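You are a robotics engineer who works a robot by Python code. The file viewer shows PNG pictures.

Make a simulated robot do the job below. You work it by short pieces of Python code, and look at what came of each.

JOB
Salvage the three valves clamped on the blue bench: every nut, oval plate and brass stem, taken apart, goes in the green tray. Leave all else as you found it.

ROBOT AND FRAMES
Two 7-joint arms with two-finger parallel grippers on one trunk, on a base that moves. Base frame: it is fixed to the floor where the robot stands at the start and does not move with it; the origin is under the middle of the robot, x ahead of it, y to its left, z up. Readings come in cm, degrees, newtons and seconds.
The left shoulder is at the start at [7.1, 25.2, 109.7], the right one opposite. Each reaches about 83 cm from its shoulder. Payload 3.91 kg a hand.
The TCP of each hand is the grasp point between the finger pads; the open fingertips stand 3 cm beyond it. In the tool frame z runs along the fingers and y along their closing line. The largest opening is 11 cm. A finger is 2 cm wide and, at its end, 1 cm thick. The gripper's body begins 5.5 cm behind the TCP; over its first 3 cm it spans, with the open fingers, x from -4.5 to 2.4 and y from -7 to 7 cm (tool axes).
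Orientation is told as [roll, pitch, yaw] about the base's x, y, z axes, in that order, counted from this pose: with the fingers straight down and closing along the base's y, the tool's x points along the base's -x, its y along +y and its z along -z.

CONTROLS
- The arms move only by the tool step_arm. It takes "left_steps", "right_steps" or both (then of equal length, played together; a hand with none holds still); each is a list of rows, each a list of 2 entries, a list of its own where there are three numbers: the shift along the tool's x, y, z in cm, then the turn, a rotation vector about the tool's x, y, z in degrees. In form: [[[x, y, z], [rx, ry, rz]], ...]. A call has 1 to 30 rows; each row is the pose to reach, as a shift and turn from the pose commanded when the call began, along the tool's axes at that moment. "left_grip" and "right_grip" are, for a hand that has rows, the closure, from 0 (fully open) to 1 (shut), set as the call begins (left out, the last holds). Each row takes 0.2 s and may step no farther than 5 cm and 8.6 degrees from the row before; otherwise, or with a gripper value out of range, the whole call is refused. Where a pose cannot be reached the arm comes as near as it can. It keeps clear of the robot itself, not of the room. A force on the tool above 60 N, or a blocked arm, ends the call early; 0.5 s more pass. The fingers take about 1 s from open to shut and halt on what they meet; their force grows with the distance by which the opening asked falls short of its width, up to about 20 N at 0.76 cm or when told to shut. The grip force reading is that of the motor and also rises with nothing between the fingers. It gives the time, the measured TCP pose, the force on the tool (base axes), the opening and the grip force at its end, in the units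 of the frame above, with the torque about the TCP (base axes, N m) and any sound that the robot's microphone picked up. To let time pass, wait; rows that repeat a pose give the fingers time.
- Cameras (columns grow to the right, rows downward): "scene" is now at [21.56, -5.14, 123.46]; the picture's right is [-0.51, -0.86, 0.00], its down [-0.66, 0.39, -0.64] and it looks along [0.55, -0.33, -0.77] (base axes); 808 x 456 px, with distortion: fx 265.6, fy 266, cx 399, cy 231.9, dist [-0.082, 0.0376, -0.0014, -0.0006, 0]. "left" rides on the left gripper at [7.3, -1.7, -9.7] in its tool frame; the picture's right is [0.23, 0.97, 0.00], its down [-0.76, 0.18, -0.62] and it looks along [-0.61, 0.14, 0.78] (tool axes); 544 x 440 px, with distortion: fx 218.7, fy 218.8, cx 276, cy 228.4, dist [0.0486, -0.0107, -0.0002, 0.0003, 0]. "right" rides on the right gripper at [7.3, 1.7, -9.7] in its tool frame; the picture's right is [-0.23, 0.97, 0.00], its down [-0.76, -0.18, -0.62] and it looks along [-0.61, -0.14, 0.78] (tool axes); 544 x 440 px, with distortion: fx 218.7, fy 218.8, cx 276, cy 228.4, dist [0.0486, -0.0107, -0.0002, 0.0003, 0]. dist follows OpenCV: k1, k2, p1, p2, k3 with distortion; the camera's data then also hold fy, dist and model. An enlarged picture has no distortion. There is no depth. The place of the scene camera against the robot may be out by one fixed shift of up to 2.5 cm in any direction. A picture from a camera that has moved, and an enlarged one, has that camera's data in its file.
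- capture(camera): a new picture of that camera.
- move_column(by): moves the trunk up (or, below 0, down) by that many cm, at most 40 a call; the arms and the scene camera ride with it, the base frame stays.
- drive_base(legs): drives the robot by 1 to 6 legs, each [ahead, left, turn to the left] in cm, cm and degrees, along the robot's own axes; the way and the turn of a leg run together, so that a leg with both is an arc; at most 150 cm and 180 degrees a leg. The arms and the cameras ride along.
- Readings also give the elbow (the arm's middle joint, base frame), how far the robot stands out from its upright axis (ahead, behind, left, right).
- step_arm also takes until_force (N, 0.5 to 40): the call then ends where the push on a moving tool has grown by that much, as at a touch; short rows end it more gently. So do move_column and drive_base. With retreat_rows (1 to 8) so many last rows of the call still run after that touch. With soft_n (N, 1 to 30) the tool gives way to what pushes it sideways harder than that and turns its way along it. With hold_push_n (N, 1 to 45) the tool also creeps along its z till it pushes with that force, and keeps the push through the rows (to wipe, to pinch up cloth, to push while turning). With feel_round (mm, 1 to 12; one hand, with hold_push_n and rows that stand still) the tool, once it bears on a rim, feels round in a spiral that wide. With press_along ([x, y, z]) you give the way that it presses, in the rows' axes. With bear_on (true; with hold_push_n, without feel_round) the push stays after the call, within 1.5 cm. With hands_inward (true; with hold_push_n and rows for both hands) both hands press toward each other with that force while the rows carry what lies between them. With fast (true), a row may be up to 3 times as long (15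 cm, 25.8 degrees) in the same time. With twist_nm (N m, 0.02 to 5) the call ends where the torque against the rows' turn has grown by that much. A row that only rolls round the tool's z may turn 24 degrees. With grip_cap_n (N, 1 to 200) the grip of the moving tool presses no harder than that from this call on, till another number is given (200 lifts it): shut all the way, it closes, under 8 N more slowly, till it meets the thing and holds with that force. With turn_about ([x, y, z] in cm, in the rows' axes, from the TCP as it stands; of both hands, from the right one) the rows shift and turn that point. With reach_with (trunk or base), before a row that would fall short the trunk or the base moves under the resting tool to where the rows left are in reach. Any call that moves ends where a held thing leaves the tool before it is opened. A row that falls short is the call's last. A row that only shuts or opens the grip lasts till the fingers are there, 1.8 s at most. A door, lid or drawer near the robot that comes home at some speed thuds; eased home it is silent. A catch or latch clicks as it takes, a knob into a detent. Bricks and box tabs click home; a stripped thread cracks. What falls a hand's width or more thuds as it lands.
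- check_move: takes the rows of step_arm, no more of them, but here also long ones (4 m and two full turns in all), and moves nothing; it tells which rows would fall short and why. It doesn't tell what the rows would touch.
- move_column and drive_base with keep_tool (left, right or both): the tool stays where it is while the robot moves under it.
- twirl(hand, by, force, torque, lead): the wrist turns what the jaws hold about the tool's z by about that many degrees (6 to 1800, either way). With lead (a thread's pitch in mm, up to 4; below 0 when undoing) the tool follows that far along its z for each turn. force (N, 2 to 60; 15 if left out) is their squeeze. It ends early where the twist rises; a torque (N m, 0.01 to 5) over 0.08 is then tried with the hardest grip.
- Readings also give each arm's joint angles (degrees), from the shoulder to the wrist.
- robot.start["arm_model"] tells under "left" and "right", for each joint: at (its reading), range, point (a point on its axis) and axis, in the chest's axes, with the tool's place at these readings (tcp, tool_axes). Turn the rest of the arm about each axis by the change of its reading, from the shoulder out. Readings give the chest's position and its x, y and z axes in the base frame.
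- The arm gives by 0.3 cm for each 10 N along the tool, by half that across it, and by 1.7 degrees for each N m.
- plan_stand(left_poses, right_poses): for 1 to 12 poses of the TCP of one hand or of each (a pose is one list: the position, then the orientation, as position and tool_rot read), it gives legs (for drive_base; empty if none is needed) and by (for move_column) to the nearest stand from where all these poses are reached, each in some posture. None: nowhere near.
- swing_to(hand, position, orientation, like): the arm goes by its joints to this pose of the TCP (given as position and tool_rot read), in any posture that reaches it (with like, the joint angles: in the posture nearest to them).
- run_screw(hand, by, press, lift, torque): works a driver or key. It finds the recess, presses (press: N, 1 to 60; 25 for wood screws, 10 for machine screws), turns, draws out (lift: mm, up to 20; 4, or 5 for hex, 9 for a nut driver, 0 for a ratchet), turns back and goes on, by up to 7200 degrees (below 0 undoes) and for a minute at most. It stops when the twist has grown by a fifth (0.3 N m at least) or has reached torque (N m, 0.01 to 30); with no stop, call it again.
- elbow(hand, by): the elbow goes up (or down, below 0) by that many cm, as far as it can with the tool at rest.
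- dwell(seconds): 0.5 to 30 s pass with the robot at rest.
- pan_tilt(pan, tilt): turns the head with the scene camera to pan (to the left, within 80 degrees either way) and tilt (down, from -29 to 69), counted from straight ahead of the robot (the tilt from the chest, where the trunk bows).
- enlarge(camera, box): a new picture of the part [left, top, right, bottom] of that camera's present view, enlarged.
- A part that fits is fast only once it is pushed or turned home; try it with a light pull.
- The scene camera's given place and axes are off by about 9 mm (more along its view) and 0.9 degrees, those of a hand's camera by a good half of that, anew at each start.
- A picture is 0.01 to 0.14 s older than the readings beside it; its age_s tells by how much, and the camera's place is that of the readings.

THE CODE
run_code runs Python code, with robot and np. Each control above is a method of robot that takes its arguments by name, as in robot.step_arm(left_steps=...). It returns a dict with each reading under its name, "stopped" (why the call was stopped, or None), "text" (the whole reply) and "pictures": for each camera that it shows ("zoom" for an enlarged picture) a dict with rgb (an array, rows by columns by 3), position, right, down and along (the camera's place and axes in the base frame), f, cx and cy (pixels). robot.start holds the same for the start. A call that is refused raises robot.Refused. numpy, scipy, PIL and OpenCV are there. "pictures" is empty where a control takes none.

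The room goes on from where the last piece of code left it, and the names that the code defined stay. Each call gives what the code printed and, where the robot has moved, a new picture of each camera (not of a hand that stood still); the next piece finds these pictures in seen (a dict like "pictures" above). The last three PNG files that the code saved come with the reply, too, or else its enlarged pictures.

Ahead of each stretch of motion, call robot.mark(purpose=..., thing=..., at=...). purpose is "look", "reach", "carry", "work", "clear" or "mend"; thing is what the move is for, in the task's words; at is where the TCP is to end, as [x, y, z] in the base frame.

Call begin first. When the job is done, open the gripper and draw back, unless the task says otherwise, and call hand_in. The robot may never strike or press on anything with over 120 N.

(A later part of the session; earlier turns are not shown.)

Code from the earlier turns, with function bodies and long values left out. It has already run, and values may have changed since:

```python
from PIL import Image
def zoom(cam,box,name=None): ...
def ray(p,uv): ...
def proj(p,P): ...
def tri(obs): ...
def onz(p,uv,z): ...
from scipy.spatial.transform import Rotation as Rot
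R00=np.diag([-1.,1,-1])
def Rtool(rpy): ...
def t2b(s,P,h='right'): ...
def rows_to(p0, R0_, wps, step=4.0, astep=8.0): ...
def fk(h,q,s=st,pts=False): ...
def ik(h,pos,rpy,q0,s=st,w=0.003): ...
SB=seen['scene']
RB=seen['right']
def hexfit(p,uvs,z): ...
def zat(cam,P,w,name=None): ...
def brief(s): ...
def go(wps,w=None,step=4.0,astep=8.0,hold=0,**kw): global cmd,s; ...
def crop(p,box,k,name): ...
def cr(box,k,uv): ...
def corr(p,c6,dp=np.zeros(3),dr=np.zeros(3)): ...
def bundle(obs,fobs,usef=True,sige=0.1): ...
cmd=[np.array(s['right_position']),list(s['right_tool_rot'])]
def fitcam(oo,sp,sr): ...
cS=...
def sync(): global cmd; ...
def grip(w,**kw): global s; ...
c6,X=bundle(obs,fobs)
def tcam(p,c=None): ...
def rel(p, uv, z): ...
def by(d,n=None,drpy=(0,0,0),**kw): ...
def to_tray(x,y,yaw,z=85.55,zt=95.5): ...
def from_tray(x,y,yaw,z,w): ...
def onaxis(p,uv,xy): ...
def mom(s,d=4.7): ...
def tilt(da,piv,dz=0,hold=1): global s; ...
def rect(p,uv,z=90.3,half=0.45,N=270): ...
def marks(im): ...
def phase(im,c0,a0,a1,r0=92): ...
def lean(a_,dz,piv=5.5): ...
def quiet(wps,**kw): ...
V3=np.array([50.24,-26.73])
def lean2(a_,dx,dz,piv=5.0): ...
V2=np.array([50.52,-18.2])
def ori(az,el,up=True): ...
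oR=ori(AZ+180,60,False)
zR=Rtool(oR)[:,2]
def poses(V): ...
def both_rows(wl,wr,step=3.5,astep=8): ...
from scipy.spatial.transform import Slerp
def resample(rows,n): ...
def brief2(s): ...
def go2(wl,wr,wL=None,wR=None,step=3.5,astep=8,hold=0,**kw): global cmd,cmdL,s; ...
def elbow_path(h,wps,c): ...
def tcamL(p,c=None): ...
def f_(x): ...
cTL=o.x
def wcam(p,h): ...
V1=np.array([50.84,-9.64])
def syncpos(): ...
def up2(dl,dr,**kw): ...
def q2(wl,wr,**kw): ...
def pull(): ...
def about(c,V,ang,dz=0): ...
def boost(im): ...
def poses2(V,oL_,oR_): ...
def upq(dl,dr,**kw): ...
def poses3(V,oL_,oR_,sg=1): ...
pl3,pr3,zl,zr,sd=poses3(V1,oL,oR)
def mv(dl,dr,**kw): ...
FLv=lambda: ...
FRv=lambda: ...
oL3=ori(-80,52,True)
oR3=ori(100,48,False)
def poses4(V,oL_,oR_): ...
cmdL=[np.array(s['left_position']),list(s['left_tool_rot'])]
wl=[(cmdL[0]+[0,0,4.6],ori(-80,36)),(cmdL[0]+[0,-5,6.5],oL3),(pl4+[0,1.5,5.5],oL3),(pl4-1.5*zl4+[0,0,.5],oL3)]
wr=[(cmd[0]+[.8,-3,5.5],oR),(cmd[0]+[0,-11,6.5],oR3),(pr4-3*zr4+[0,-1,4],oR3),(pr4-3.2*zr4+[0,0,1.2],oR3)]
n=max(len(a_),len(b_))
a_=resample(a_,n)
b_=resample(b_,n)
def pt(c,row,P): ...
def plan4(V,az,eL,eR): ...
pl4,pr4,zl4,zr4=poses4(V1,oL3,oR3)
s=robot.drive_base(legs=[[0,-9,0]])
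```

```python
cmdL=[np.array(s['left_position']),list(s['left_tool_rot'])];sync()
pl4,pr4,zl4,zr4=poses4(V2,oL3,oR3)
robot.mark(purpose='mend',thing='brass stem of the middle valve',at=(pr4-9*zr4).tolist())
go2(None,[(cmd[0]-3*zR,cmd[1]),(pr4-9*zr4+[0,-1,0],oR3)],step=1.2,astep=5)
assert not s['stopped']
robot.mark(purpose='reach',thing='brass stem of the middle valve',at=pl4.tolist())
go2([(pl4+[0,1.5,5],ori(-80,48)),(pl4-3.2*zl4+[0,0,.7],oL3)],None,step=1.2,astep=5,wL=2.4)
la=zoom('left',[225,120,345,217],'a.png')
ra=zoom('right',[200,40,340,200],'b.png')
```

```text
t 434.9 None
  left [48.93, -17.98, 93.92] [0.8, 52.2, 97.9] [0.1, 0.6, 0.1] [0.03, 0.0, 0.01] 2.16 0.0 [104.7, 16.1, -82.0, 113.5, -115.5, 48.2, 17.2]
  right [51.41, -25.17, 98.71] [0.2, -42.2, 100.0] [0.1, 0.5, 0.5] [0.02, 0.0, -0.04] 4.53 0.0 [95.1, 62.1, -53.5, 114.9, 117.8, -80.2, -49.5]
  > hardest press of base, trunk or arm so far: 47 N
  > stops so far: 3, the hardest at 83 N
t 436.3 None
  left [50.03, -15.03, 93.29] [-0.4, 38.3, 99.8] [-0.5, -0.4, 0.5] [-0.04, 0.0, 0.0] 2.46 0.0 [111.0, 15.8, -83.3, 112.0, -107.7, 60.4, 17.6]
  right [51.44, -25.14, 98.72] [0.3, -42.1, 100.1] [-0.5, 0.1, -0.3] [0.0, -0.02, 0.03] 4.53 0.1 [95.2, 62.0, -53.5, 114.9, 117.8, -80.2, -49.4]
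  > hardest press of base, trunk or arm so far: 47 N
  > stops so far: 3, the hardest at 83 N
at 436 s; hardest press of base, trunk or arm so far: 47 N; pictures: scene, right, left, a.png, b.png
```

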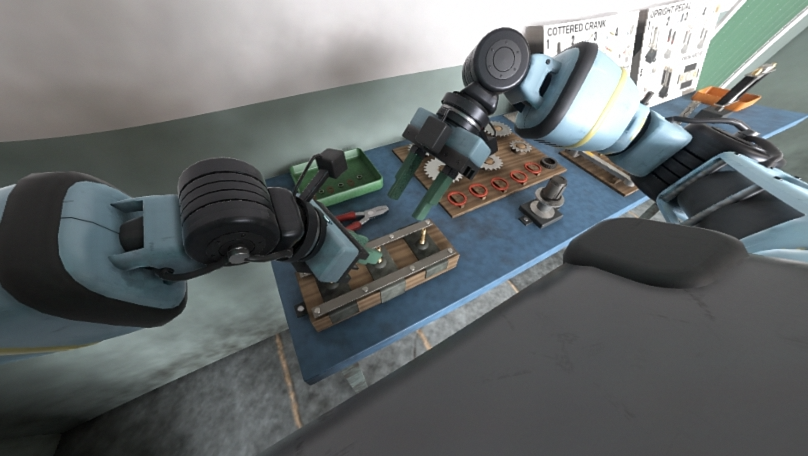

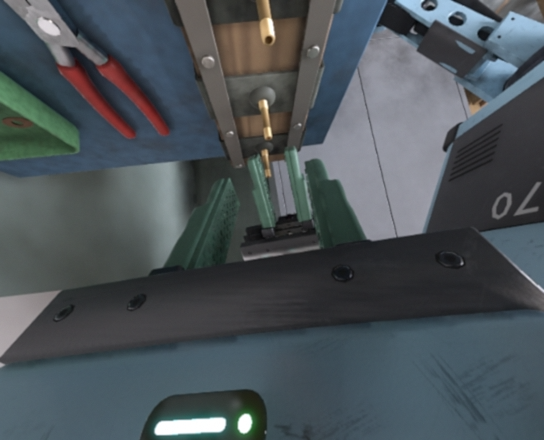

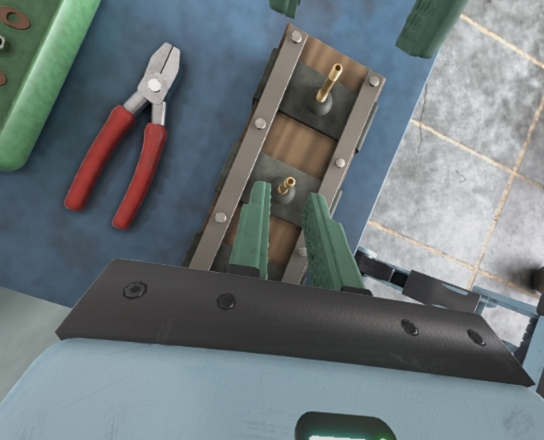

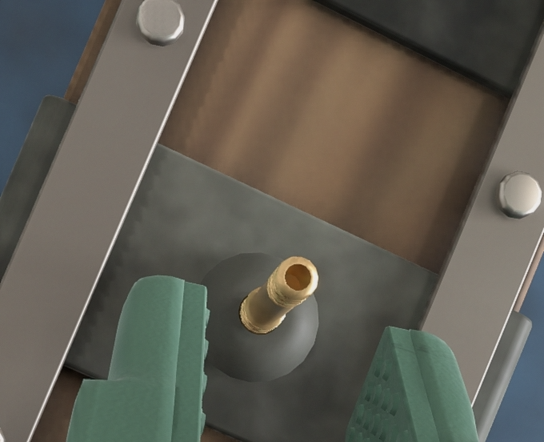

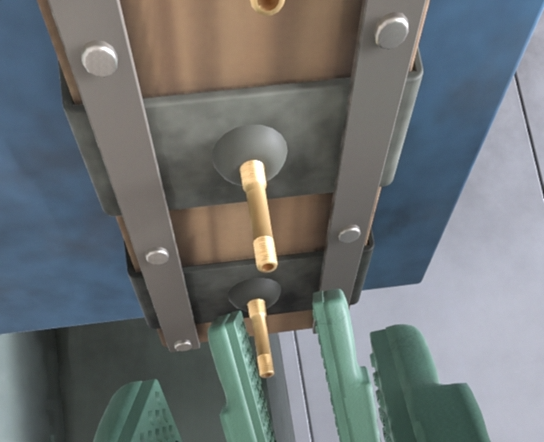

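```python
P=onz(wcam(la,'left'),(298,276),90.3);print(P,tri([(wcam(la,'left'),(298,276)),(wcam(ra,'right'),(267,268))]))
V2=P[:2];pl4,pr4,zl4,zr4=poses4(V2,oL3,oR3);syncpos()
q2([(pl4,oL3)],None,step=.6,wL=1.6,until_force=7)
assert not s['stopped']
q2([(pl4,oL3)],None,wL=0)
robot.mark(purpose='work',thing='brass stem of the middle valve',at=(pl4+[0,0,2.5]).tolist())
ra0=zoom('right',[225,70,315,180],'a.png')
q2([(pl4+[0,0,1.15],oL3)],None,step=.15,hold=1)
ra=zoom('right',[225,70,315,180],'b.png')
```

```text
[ 50.5  -18.32  90.3 ] (array([ 50.49, -18.28,  90.44]), [0.023, 0.023])
None L [50.4, -16.98, 90.18] [0.1, 0.2, 0.0] 1.55 R [51.44, -25.15, 98.72] [0.7, -0.1, -0.3] 4.53 []
None L [50.31, -16.89, 90.05] [-0.4, -0.1, -0.4] 0.56 R [51.44, -25.15, 98.71] [0.8, -0.2, 0.8] 4.53 []
None L [50.35, -17.01, 90.56] [-3.2, 0.2, -19.1] 0.46 R [51.61, -25.14, 98.7] [-0.2, -1.0, 0.5] 4.53 []
at 441 s; hardest press of base, trunk or arm so far: 47 N; pictures: scene, left, a.png, b.png
```

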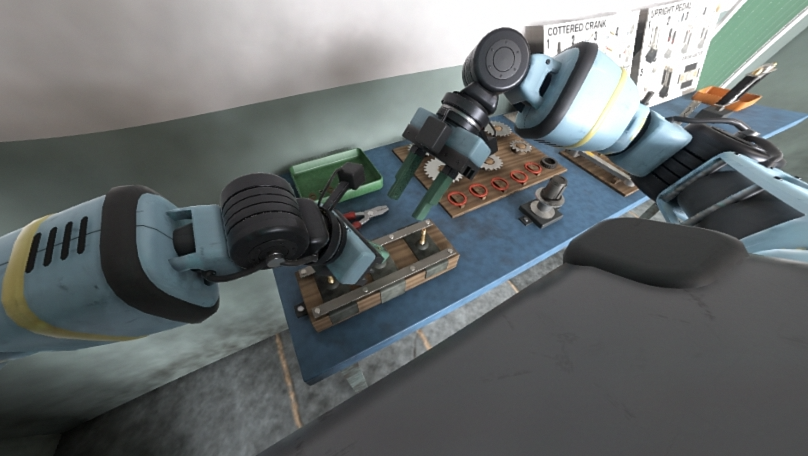

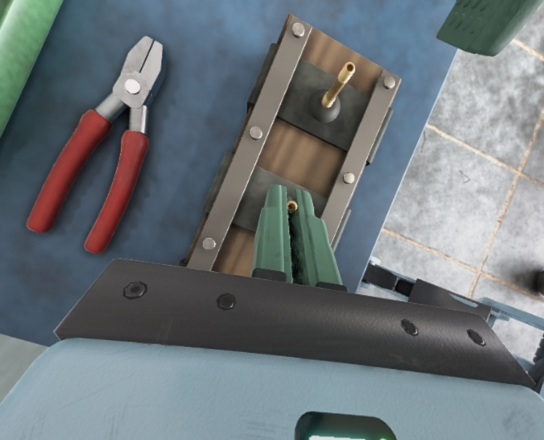

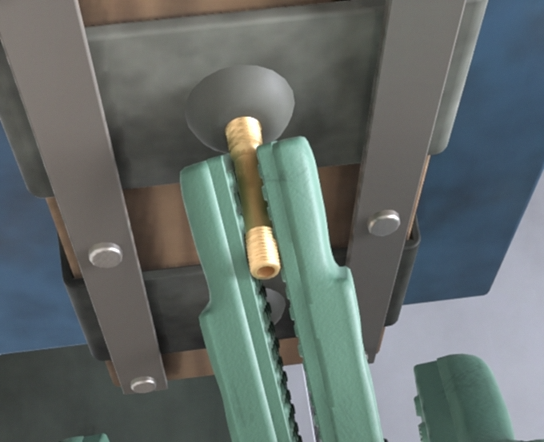

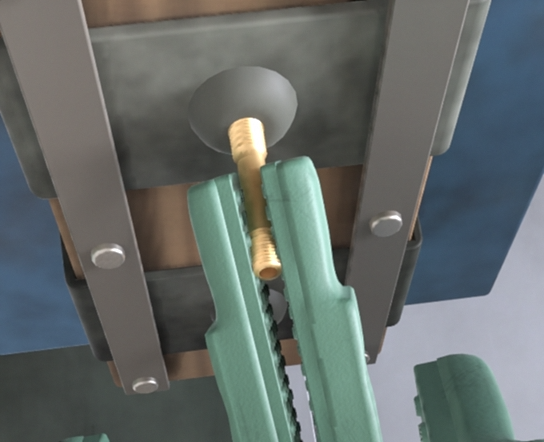

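```python
def pinch_pose(oR_):
    zr=Rtool(oR_)[:,2];return t2b(s,[0,0,-.3],'left')+.6*zr-3*zr
pp_=pinch_pose(oR3);cmd[0]=np.array(s['right_position'])
robot.mark(purpose='reach',thing='brass stem of the middle valve',at=pp_.tolist())
q2(None,[(pp_-3.2*zr4,oR3)],wR=5.2,step=1.5)
q2(None,[(pp_,oR3)],step=.6,until_force=6)
assert not s['stopped']
q2(None,[(pp_,oR3)],wR=0)
assert s['right_width']>2.5
robot.mark(purpose='work',thing='brass stem of the middle valve',at=(pl4+[0,0,3]).tolist())
upq(.3,.35,step=.1,hold=1)
for i in range(3):
    z0=s['left_position'][2]
    if pull()<10 or s['stopped']: break
    upq(.17,.13,step=.06,hold=1)
    if s['left_position'][2]>z0+.2: break
ra=zoom('right',[215,70,325,200],'b.png')
sa_=zoom('scene',[340,225,420,285],'c.png')
```

```text
None L [50.35, -17.01, 90.56] [-3.4, 0.7, -18.2] 0.46 R [50.87, -20.62, 94.97] [-0.4, -0.4, 0.3] 5.21 []
None L [50.35, -17.01, 90.56] [-2.7, -0.2, -18.1] 0.46 R [50.58, -18.43, 92.56] [-0.6, 0.3, -1.2] 5.21 []
None L [50.35, -17.01, 90.57] [-3.0, 0.7, -17.8] 0.45 R [50.57, -18.38, 92.56] [1.8, -0.5, -3.0] 3.21 []
None L [50.36, -17.02, 90.57] [-3.4, 1.8, -24.0] 0.45 R [50.58, -18.39, 92.56] [-0.4, -2.8, -11.3] 3.21 []
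None L [50.37, -17.03, 90.61] [-3.1, 2.9, -26.4] 0.45 R [50.59, -18.4, 92.61] [-0.3, -2.8, -12.2] 3.22 []
None L [50.37, -17.0, 90.84] [-3.1, 3.1, -26.4] 0.46 R [50.59, -18.4, 92.72] [0.5, -2.8, -14.0] 3.22 []
at 452 s; hardest press of base, trunk or arm so far: 47 N; pictures: scene, right, b.png, c.png
```

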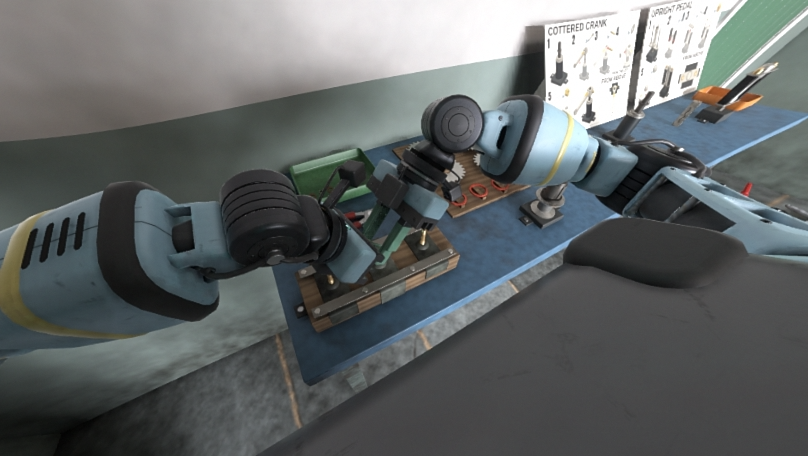

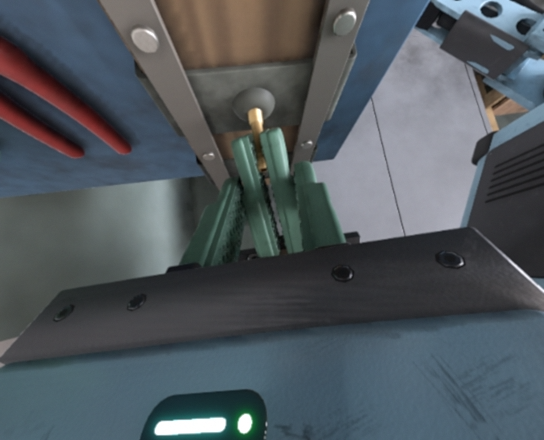

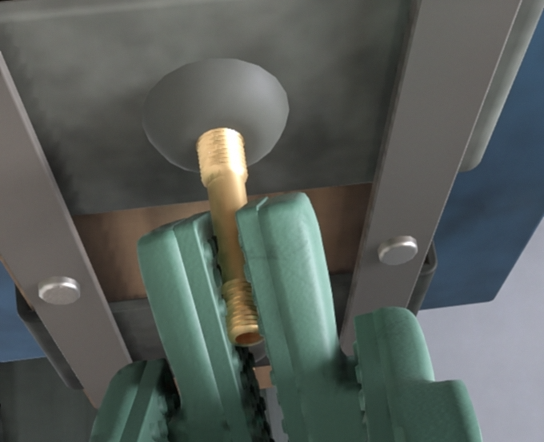

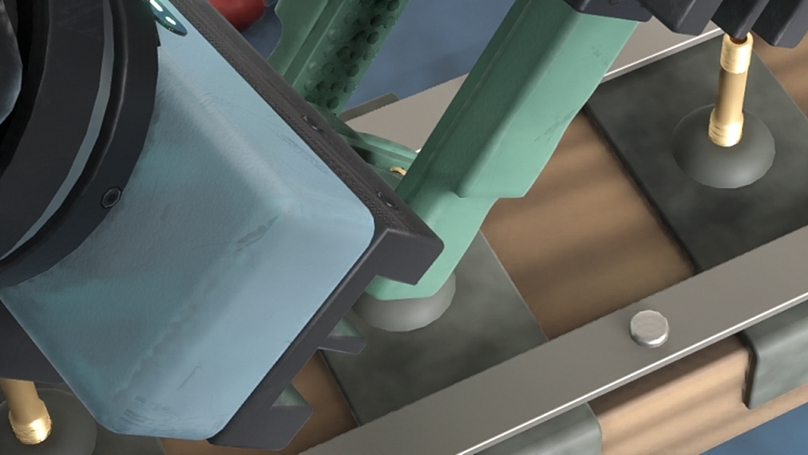

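```python
s=robot.dwell(seconds=12);brief2(s)
ra=zoom('right',[215,70,325,200],'b.png')
```

```text
t 466.1 None
  left [50.29, -17.04, 90.97] [0.1, 37.3, 100.1] [-3.6, 3.0, -25.1] [0.33, 0.15, 0.04] 0.45 20.2 [109.7, 12.2, -85.7, 108.0, -109.7, 59.3, 17.7]
  right [50.52, -18.43, 92.81] [0.1, -41.4, 100.1] [1.0, -4.2, -13.1] [-0.33, -0.09, 0.03] 3.21 20.2 [91.6, 54.7, -59.7, 119.5, 106.1, -71.7, -42.3]
  > hardest press of base, trunk or arm so far: 47 N
  > stops so far: 3, the hardest at 83 N
at 466 s; hardest press of base, trunk or arm so far: 47 N; pictures: scene, b.png
```

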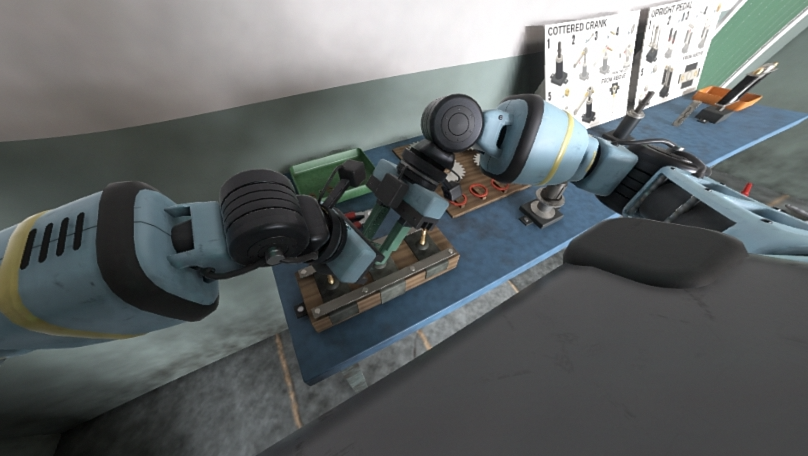

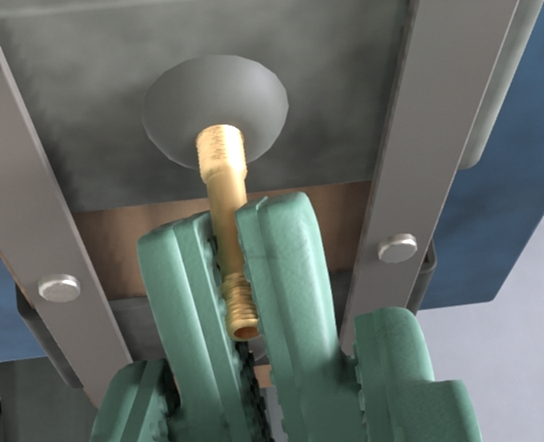

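```python
q2([about(cmdL,V2,6,-.6),about(cmdL,V2,14,-.7)],[about(cmd,V2,6,-.35),about(cmd,V2,14,-.4)],astep=2,step=.25,hold=1)
T=np.zeros(3)
for h in ('left','right'):
    r=(np.r_[V2,88]-s[h+'_position'])/100;T+=np.array(s[h+'_wrist_torque'])-np.cross(r,s[h+'_contact_force'])
print(T)
la=zoom('left',[270,185,320,235],'a.png')
ra=zoom('right',[215,70,325,200],'b.png')
```

```text
None L [49.99, -17.08, 90.97] [-3.6, 2.2, -11.0] 0.45 R [50.6, -18.36, 92.76] [3.8, -1.4, -2.1] 3.21 []
[-0.01  0.09 -0.09]
at 470 s; hardest press of base, trunk or arm so far: 47 N; pictures: scene, right, left, a.png, b.png
```

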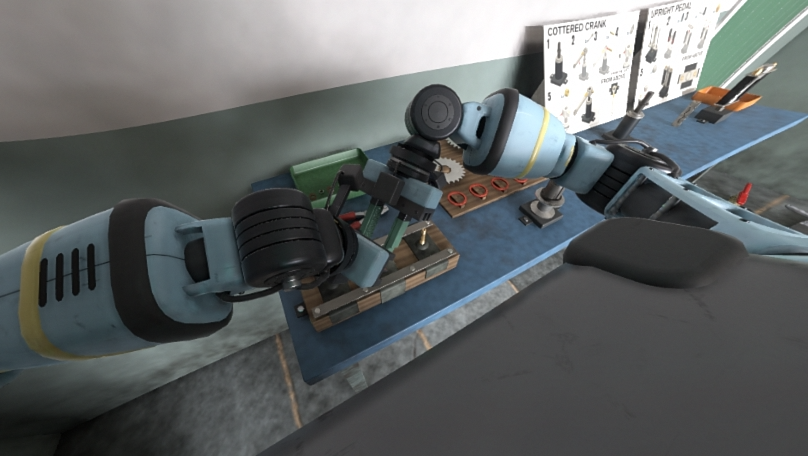

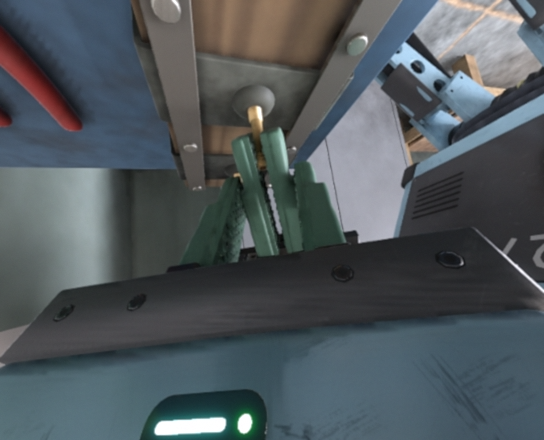

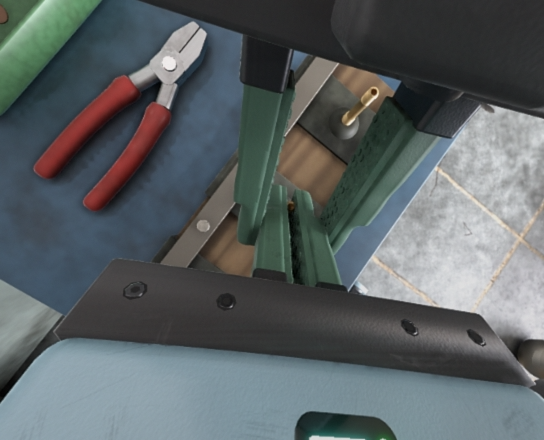

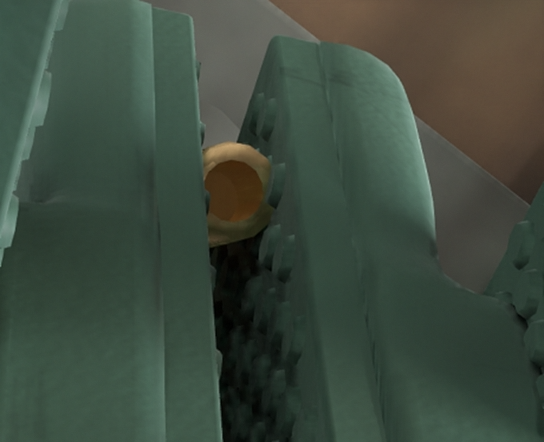

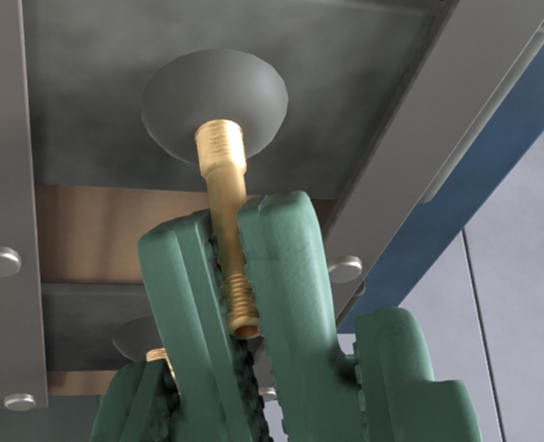

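```python
i1=boost(rect(corr(la,cTL),(233,192),N=400))
print(phase(i1,(200,200),70,330))
Image.fromarray(marks(i1)).save('a.png')
```

```text
[(12, np.float64(1.81), np.float64(12.2), array([ 7.8, -0.8])), (14, np.float64(0.7), np.float64(11.9), array([ 7.8, -0.7])), (16, np.float64(1.68), np.float64(9.5), array([ 7.5, -0.8]))]
at 470 s; hardest press of base, trunk or arm so far: 47 N; pictures: a.png
```

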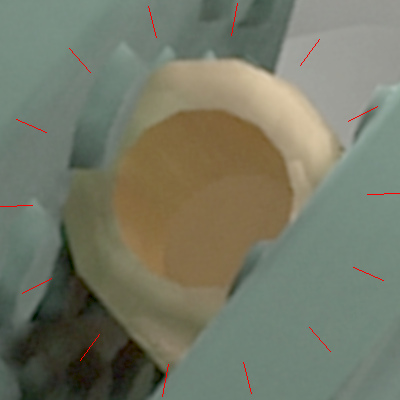

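```python
def roll_about(c,P,axis,ang,dz=0):
    Rz=Rot.from_rotvec(np.radians(ang)*np.array(axis)).as_matrix()
    return (P+Rz@(c[0]-P+[0,0,dz]),Rot.from_matrix(Rz@Rtool(c[1])@R00.T).as_euler('xyz',degrees=True).tolist())
cL0=[cmdL[0].copy(),list(cmdL[1])];cR0=[cmd[0].copy(),list(cmd[1])]
ax=[np.cos(np.radians(-66)),np.sin(np.radians(-66)),0];P0=np.r_[V2,85.5]
def Mtot(P):
    T=np.zeros(3)
    for h in ('left','right'):
        r=(P-s[h+'_position'])/100;T+=np.array(s[h+'_wrist_torque'])-np.cross(r,s[h+'_contact_force'])
    return T
def rock(angs,dzs,**kw):
    q2([roll_about(cL0,P0,ax,a_,d) for a_,d in zip(angs,dzs)],[roll_about(cR0,P0,ax,a_,d) for a_,d in zip(angs,dzs)],astep=5.1,**kw);print('   M',Mtot(np.r_[P0[:2],86.65]))
rock([10],[.05],hold=1)
ra0=zoom('right',[215,70,325,200],'a.png')
assert not s['stopped']
rock([0,-10,0,10,0,-10,0,10,0,-10,0,10],np.linspace(.08,.35,12),hold=1)
ra1=zoom('right',[215,70,325,200],'b.png')
```

```text
None L [49.42, -17.23, 90.98] [2.3, 5.5, -7.5] 0.51 R [49.79, -18.71, 92.71] [8.8, 0.4, -1.4] 3.27 []
   M [-0.42  1.11  0.01]
None L [49.44, -17.28, 91.03] [2.0, 5.1, -12.7] 0.54 R [49.67, -18.79, 92.87] [9.4, 4.5, -5.6] 3.28 []
   M [-0.51  1.04  0.  ]
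at 479 s; hardest press of base, trunk or arm so far: 47 N; pictures: scene, right, left, a.png, b.png
```

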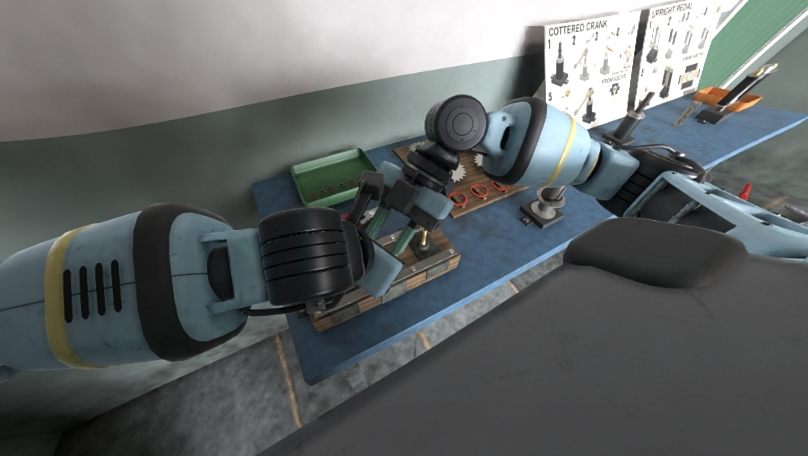

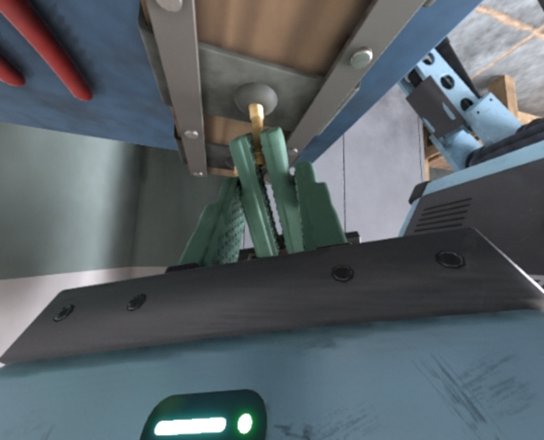

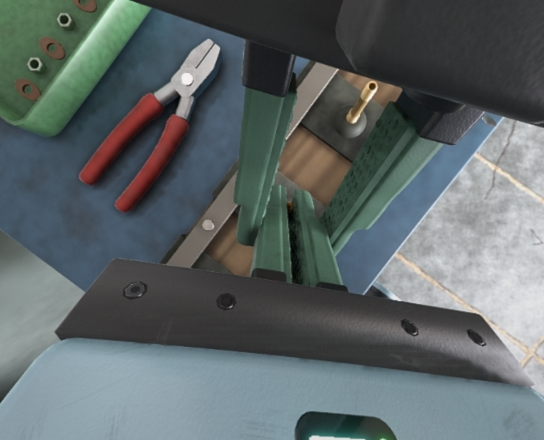

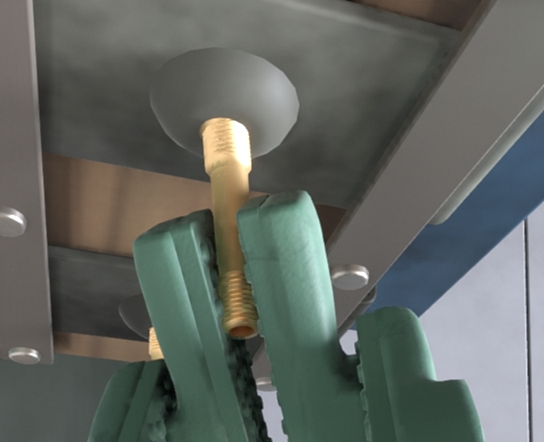

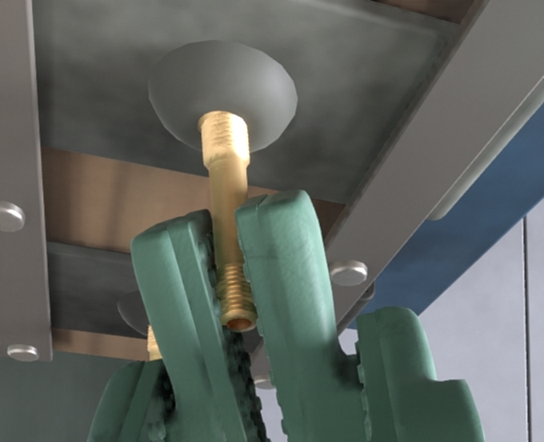

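```python
rock([0],[.35])
upq(.6,.42,step=.1,hold=2)
ra1=zoom('right',[215,70,325,200],'b.png')
```

```text
None L [50.03, -17.19, 91.14] [-4.1, 3.7, -16.5] 0.46 R [50.63, -18.35, 92.89] [3.8, 1.2, -5.2] 3.21 []
   M [-0.16  0.02  0.  ]
None L [50.05, -17.21, 91.18] [-4.3, 2.3, -24.3] 0.46 R [50.66, -18.37, 92.94] [1.8, -0.5, -15.5] 3.22 []
at 483 s; hardest press of base, trunk or arm so far: 47 N; pictures: scene, right, left, b.png
```

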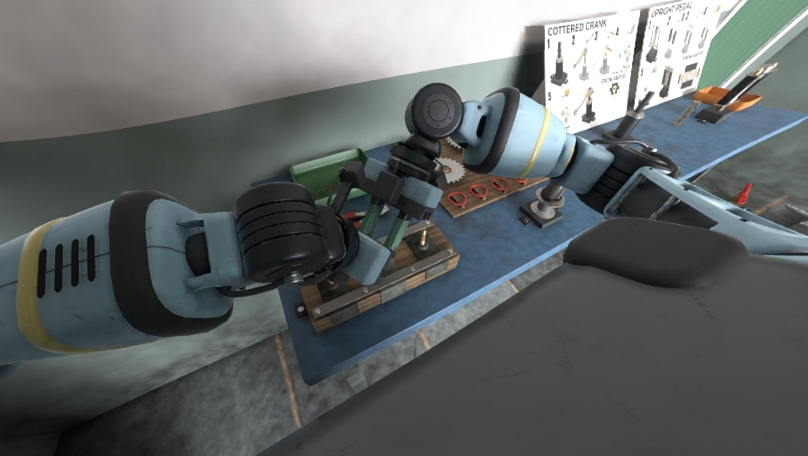

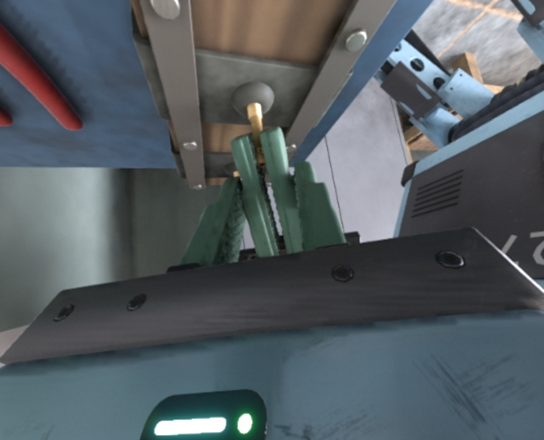

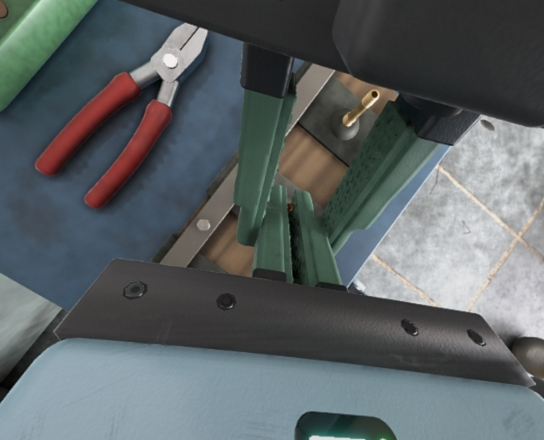

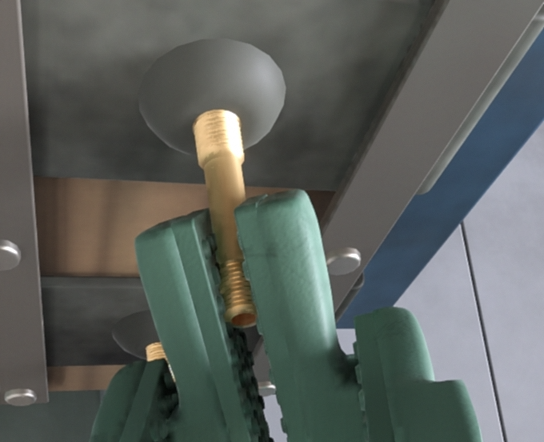

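```python
lat=-np.array([np.cos(np.radians(24)),np.sin(np.radians(24)),0])
def leanboth(a_,t_,dzL,dzR,**kw):
    pL,oL_=roll_about(cL0,P0,ax,a_,dzL);pR,oR_=roll_about(cR0,P0,ax,a_,dzR)
    q2([(pL+t_*lat,oL_)],[(pR+t_*lat,oR_)],astep=3,step=.25,**kw);print('   M',Mtot(np.r_[P0[:2],86.65]),np.linalg.norm(FLv()).round(),np.linalg.norm(FRv()).round())
for a_,t_ in ((8,.4),(10.5,.75),(12.5,1.0),(14,1.2)):
    leanboth(a_,t_,.5-.2*t_,.4-.2*t_,hold=1)
    if s['stopped'] or np.linalg.norm(FLv()+FRv())<10 or max(np.linalg.norm(FLv()),np.linalg.norm(FRv()))>40: break
ra1=zoom('right',[215,70,325,200],'b.png')
```

```text
None L [49.51, -17.39, 91.25] [7.2, 4.2, -12.8] 0.47 R [49.87, -18.69, 92.99] [10.3, 6.8, -5.3] 3.24 []
   M [-0.59  1.15 -0.08] 15.0 13.0
None L [49.31, -17.39, 91.15] [10.7, 10.1, -9.1] 0.48 R [49.51, -18.8, 92.97] [17.4, 7.8, -5.5] 3.26 []
   M [-0.73  1.52 -0.06] 17.0 20.0
None L [49.21, -17.57, 91.06] [13.4, 10.5, -7.4] 0.47 R [49.22, -18.93, 92.94] [21.7, 12.8, -4.7] 3.24 []
   M [-0.85  1.71 -0.1 ] 19.0 26.0
None L [49.09, -17.5, 91.03] [15.7, 12.4, -7.8] 0.47 R [48.98, -19.04, 92.92] [25.5, 13.2, -2.9] 3.28 []
   M [-0.98  1.81 -0.06] 21.0 29.0
at 489 s; hardest press of base, trunk or arm so far: 47 N; pictures: scene, right, left, b.png
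```

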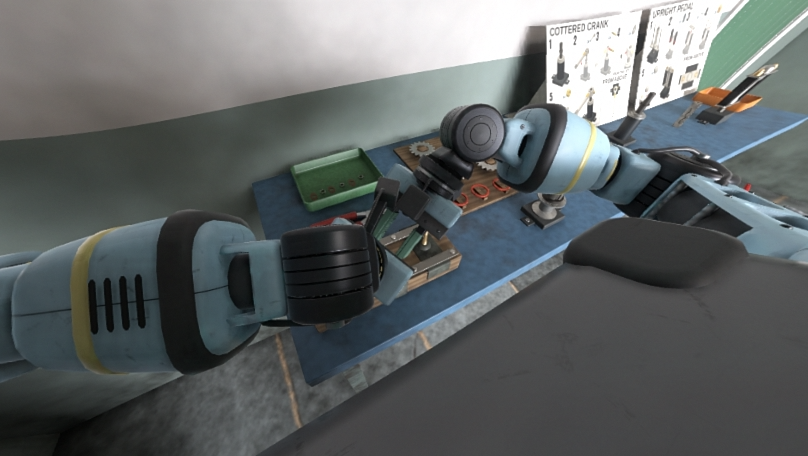

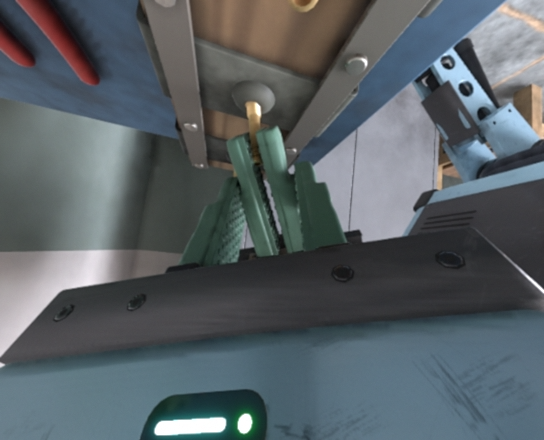

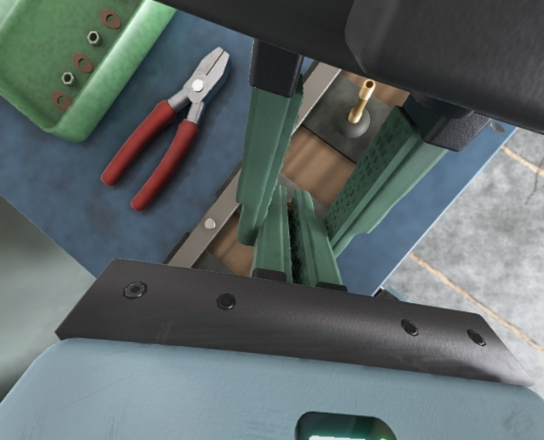

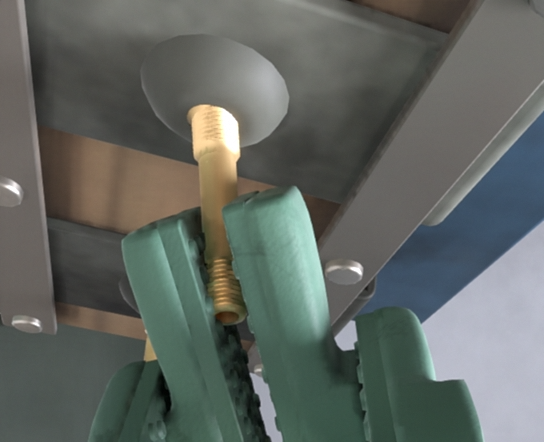

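```python
leanboth(13,1.3,.95,.7,hold=1)
ra0=zoom('right',[215,70,325,200],'a.png')
if not s['stopped'] and np.linalg.norm(FLv()+FRv())>15:
    leanboth(0,0,.1,.4,hold=1)
ra1=zoom('right',[215,70,325,200],'b.png')
```

```text
None L [47.57, -18.25, 91.74] [0.7, 0.5, -2.3] 0.46 R [47.72, -19.7, 93.71] [-0.8, -1.2, 3.4] 3.2 ['heard: pop']
   M [ 0.04  0.04 -0.  ] 2.0 4.0
at 493 s; hardest press of base, trunk or arm so far: 47 N; pictures: scene, right, left, a.png, b.png
```

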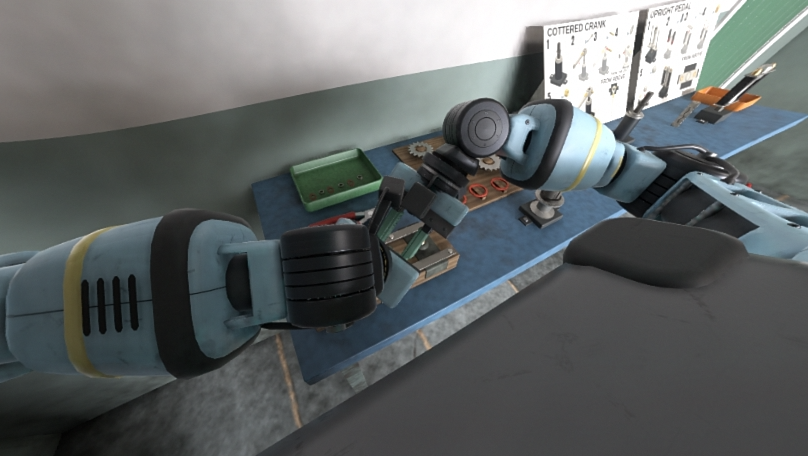

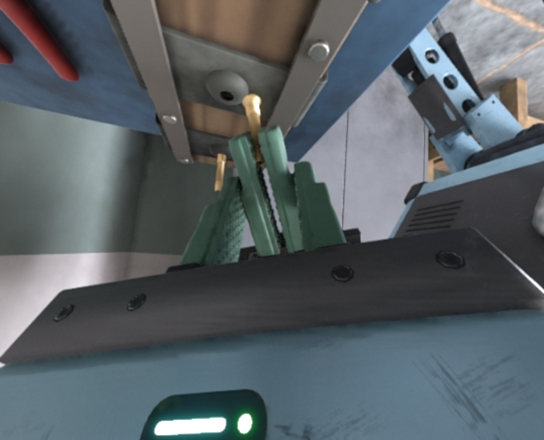

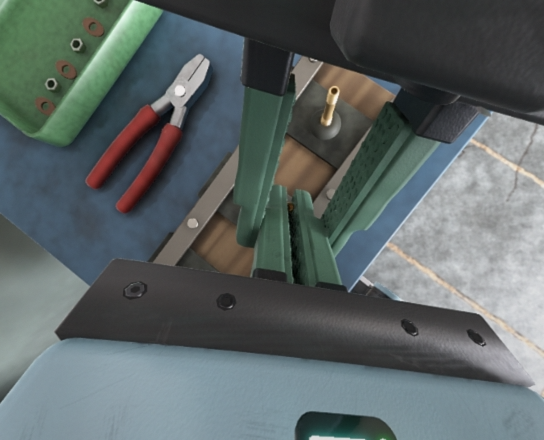

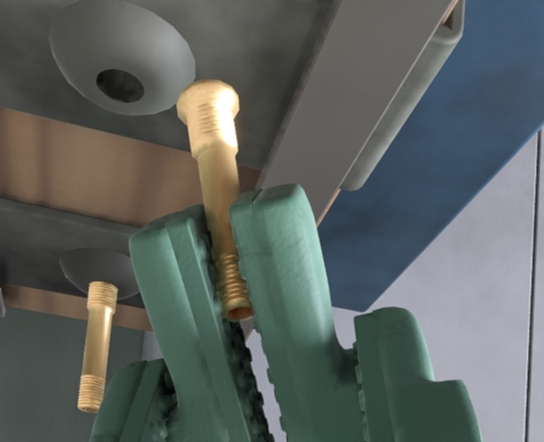

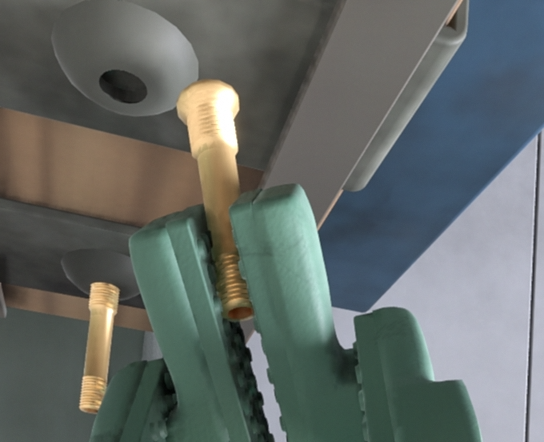

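```python
brief2(s)
RL=Rtool(s['left_tool_rot']);pLn=np.array(s['left_position'])
def inleft(p,uv):
    o_,r=ray(wcam(p,'right'),uv);RL=Rtool(s['left_tool_rot']);o_=RL.T@(o_-s['left_position']);r=RL.T@r;return o_,r
la=zoom('left',[270,185,320,235],'a.png')
# stem axis was vertical at the grasp (elevation 52); its top lay at z=90.3
top_t=Rtool(ori(-66,52)).T@(np.r_[V2,90.37]-[50.05,-17.21,91.25]);ax_t=Rtool(ori(-66,52)).T@[0,0,-1]
for Ln in (4.0,4.2,4.4,4.6): print(Ln,proj(wcam(ra1,'right'),t2b(s,[top_t,top_t+Ln*ax_t],'left')).ravel())
robot.mark(purpose='clear',thing='brass stem of the middle valve',at=[51,-31,100])
q2(None,[(cmd[0],cmd[1])],wR=5.2)
zr_=Rtool(cmd[1])[:,2]
q2(None,[(cmd[0]-3.5*zr_,cmd[1]),([50.5,-31,100.5],ori(108,58,False))],step=1.8,astep=5)
lb=zoom('left',[250,160,340,240],'b.png')
ra=zoom('right',[200,100,400,260],'c.png')
```

```text
t 492.5 None
  left [47.57, -18.25, 91.74] [-17.1, 37.0, 103.7] [0.7, 0.5, -2.3] [0.08, -0.14, 0.2] 0.46 19.7 [113.4, 4.4, -91.0, 116.7, -133.4, 74.3, 46.7]
  right [47.72, -19.7, 93.71] [-17.6, -41.0, 125.5] [-0.8, -1.2, 3.4] [-0.05, 0.17, -0.21] 3.2 19.9 [87.2, 59.8, -55.5, 124.9, 108.7, -69.8, -61.8]
  > heard: pop
  > hardest press of base, trunk or arm so far: 47 N
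  > stops so far: 3, the hardest at 83 N
4.0 [244.39 307.3  210.5   85.54]
4.2 [244.39 307.3  208.89  75.01]
4.4 [244.39 307.3  207.29  64.53]
4.6 [244.39 307.3  205.69  54.11]
None L [47.49, -18.15, 91.92] [-0.8, 0.1, -0.2] 0.47 R [47.63, -19.63, 93.31] [-0.6, 0.3, 0.2] 5.23 []
None L [47.5, -18.14, 91.9] [-0.8, 0.4, 0.0] 0.47 R [50.59, -31.16, 100.43] [0.0, -0.7, -0.9] 5.23 []
at 497 s; hardest press of base, trunk or arm so far: 47 N; pictures: scene, right, a.png, b.png, c.png
```

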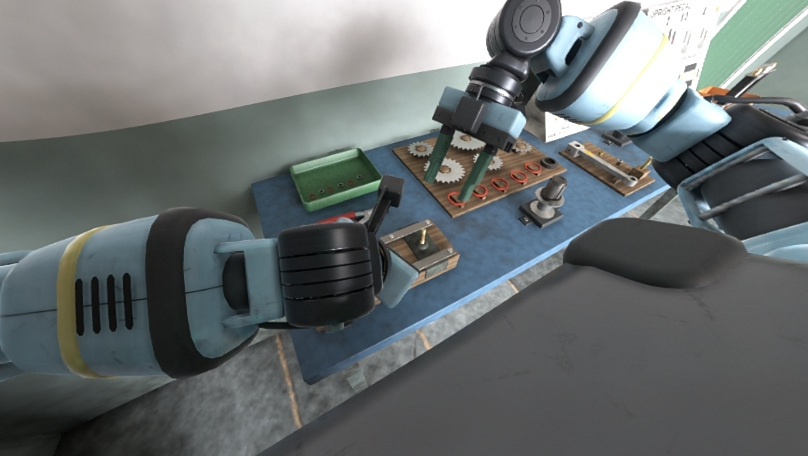

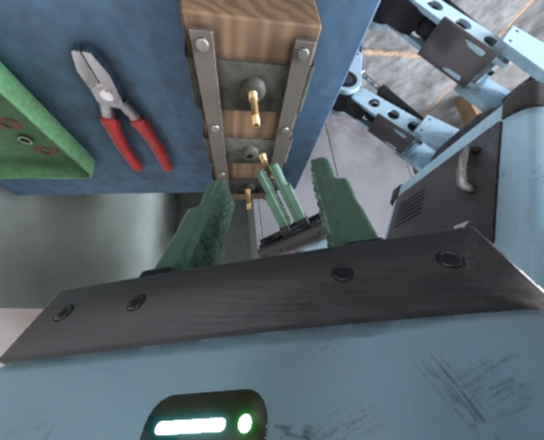

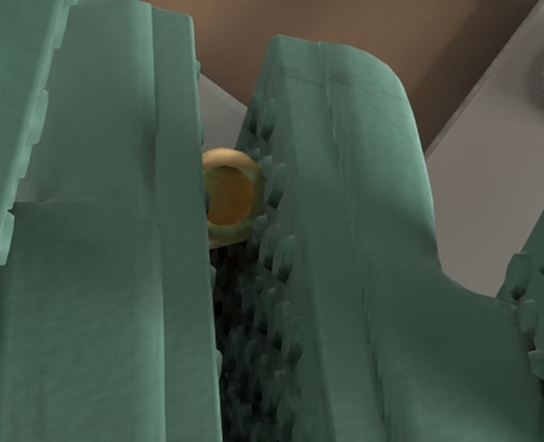

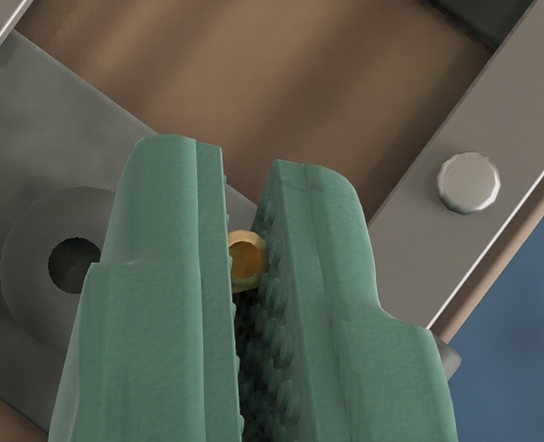

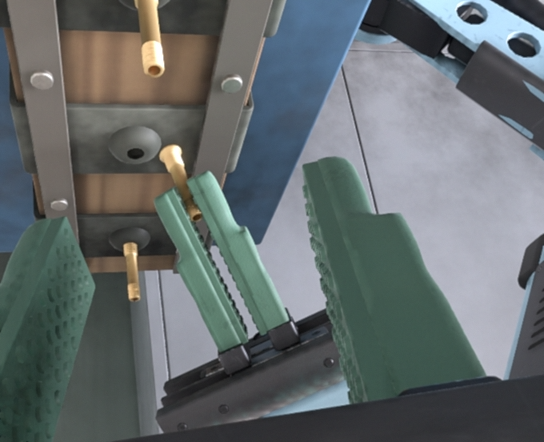

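```python
foot_t=top_t+3.9*ax_t
cmdL=[np.array(s['left_position']),cmdL[1]]
def place_wps(foot,o_):
    p=np.array(foot)-Rtool(o_)@foot_t
    mid=Rot.from_matrix(Slerp([0,1],Rot.from_matrix([Rtool(cmdL[1]),Rtool(o_)]))([.3,.9]).as_matrix()@R00.T).as_euler('xyz',degrees=True)
    return [(cmdL[0]+[1,0,5],mid[0].tolist()),(np.r_[p[:2]+[-6,0],p[2]+7.5],mid[1].tolist()),(p+[-1,0,4],o_),(p+[0,0,1.5],o_),(p,o_)]
for foot,az,el in (([79,-14.8,82.6],-35,68),([79,-14.8,82.6],-50,68),([83.3,-18.5,82.7],-35,34)):
    o_=ori(az,el);w=place_wps(foot,o_);p=w[-1][0]
    print(foot,az,el,p,'corner',p+Rtool(o_)@[-4.5,0,-5.5],ik('left',p,o_,np.array([115,-5,-85,30,-100,70,-20.]),s=s))
    print(robot.check_move(left_steps=rows_to(cmdL[0],Rtool(cmdL[1]),w,3.5))['text'])
```

```text
[79, -14.8, 82.6] -35 68 [ 79.16 -14.86  87.52] corner [ 74.06 -11.28  90.94] (array([115.18, -23.  , -87.18,  11.62, -95.66,  62.9 ,  -0.15]), np.float64(1.625861435938603))
left hand would fall short: row 12, 13, 14 (row 12: the arm would meet the robot's body; short by 2.5 cm and 2.0 degrees; no clear posture reaches the last pose from here; it does with the base 10.0 cm ahead and 0.0 to the left; it does with the tool turned by [-17.0, -25.0, 0.0] degrees about the base axes; with reach_with the robot looks for a place from which the rows are in reach)
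[79, -14.8, 82.6] -50 68 [ 79.14 -14.9   87.52] corner [ 75.14 -10.12  90.94] (array([114.63, -22.01, -80.85,  10.76, -95.21,  64.12, -18.77]), np.float64(2.0176961101276243))
left hand would fall short: row 12, 13, 14 (row 12: the arm would meet the robot's body; short by 2.8 cm and 1.0 degrees; no clear posture reaches the last pose from here; it does with the base 10.0 cm ahead and 0.0 to the left; with reach_with the robot looks for a place from which the rows are in reach)
[83.3, -18.5, 82.7] -35 34 [ 81.18 -16.96  86.88] corner [ 75.39 -12.9   86.22] (array([ 101.05,   -7.19,  -74.99,   45.03, -137.46,   35.39,   26.85]), np.float64(0.004916383602180619))
every row is in reach
at 497 s; hardest press of base, trunk or arm so far: 47 N; pictures: scene
```

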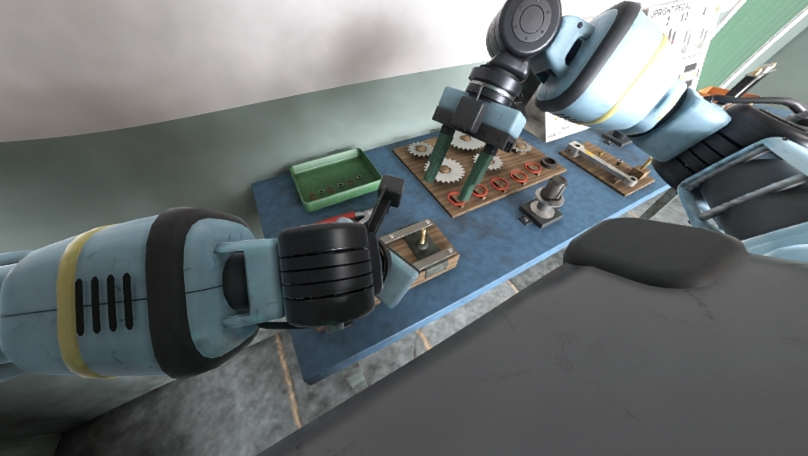

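```python
o_=ori(-38,34);w=place_wps([82.8,-23,82.7],o_)
t=robot.check_move(left_steps=rows_to(cmdL[0],Rtool(cmdL[1]),w,3.5))['text'];print(t);assert t.startswith('every')
print(elbow_path('left',w,cmdL).max(0))
robot.mark(purpose='carry',thing='brass stem of the middle valve',at=w[-1][0].tolist())
go2(w[:-1],None,step=3,astep=6)
assert not s['stopped'] and s['left_width']>.3
la=zoom('left',[200,110,400,270],'a.png')
sa_=zoom('scene',[260,120,420,230],'b.png')
```

```text
every row is in reach
[ 48.77  21.5  107.08]
t 501.0 None
  left [80.83, -21.52, 88.52] [0.2, 56.2, 141.9] [-0.5, 0.0, -0.1] [0.01, 0.01, -0.02] 0.47 19.9 [105.9, -16.6, -80.0, 30.7, -123.3, 30.3, 17.4]
  right [50.62, -31.12, 100.46] [0.3, -32.0, 108.0] [1.2, -0.1, 0.0] [0.01, -0.01, 0.01] 5.23 0.0 [100.7, 65.2, -53.4, 112.1, 118.0, -94.6, -57.5]
  > hardest press of base, trunk or arm so far: 47 N
  > stops so far: 3, the hardest at 83 N
at 501 s; hardest press of base, trunk or arm so far: 47 N; pictures: scene, left, a.png, b.png
```

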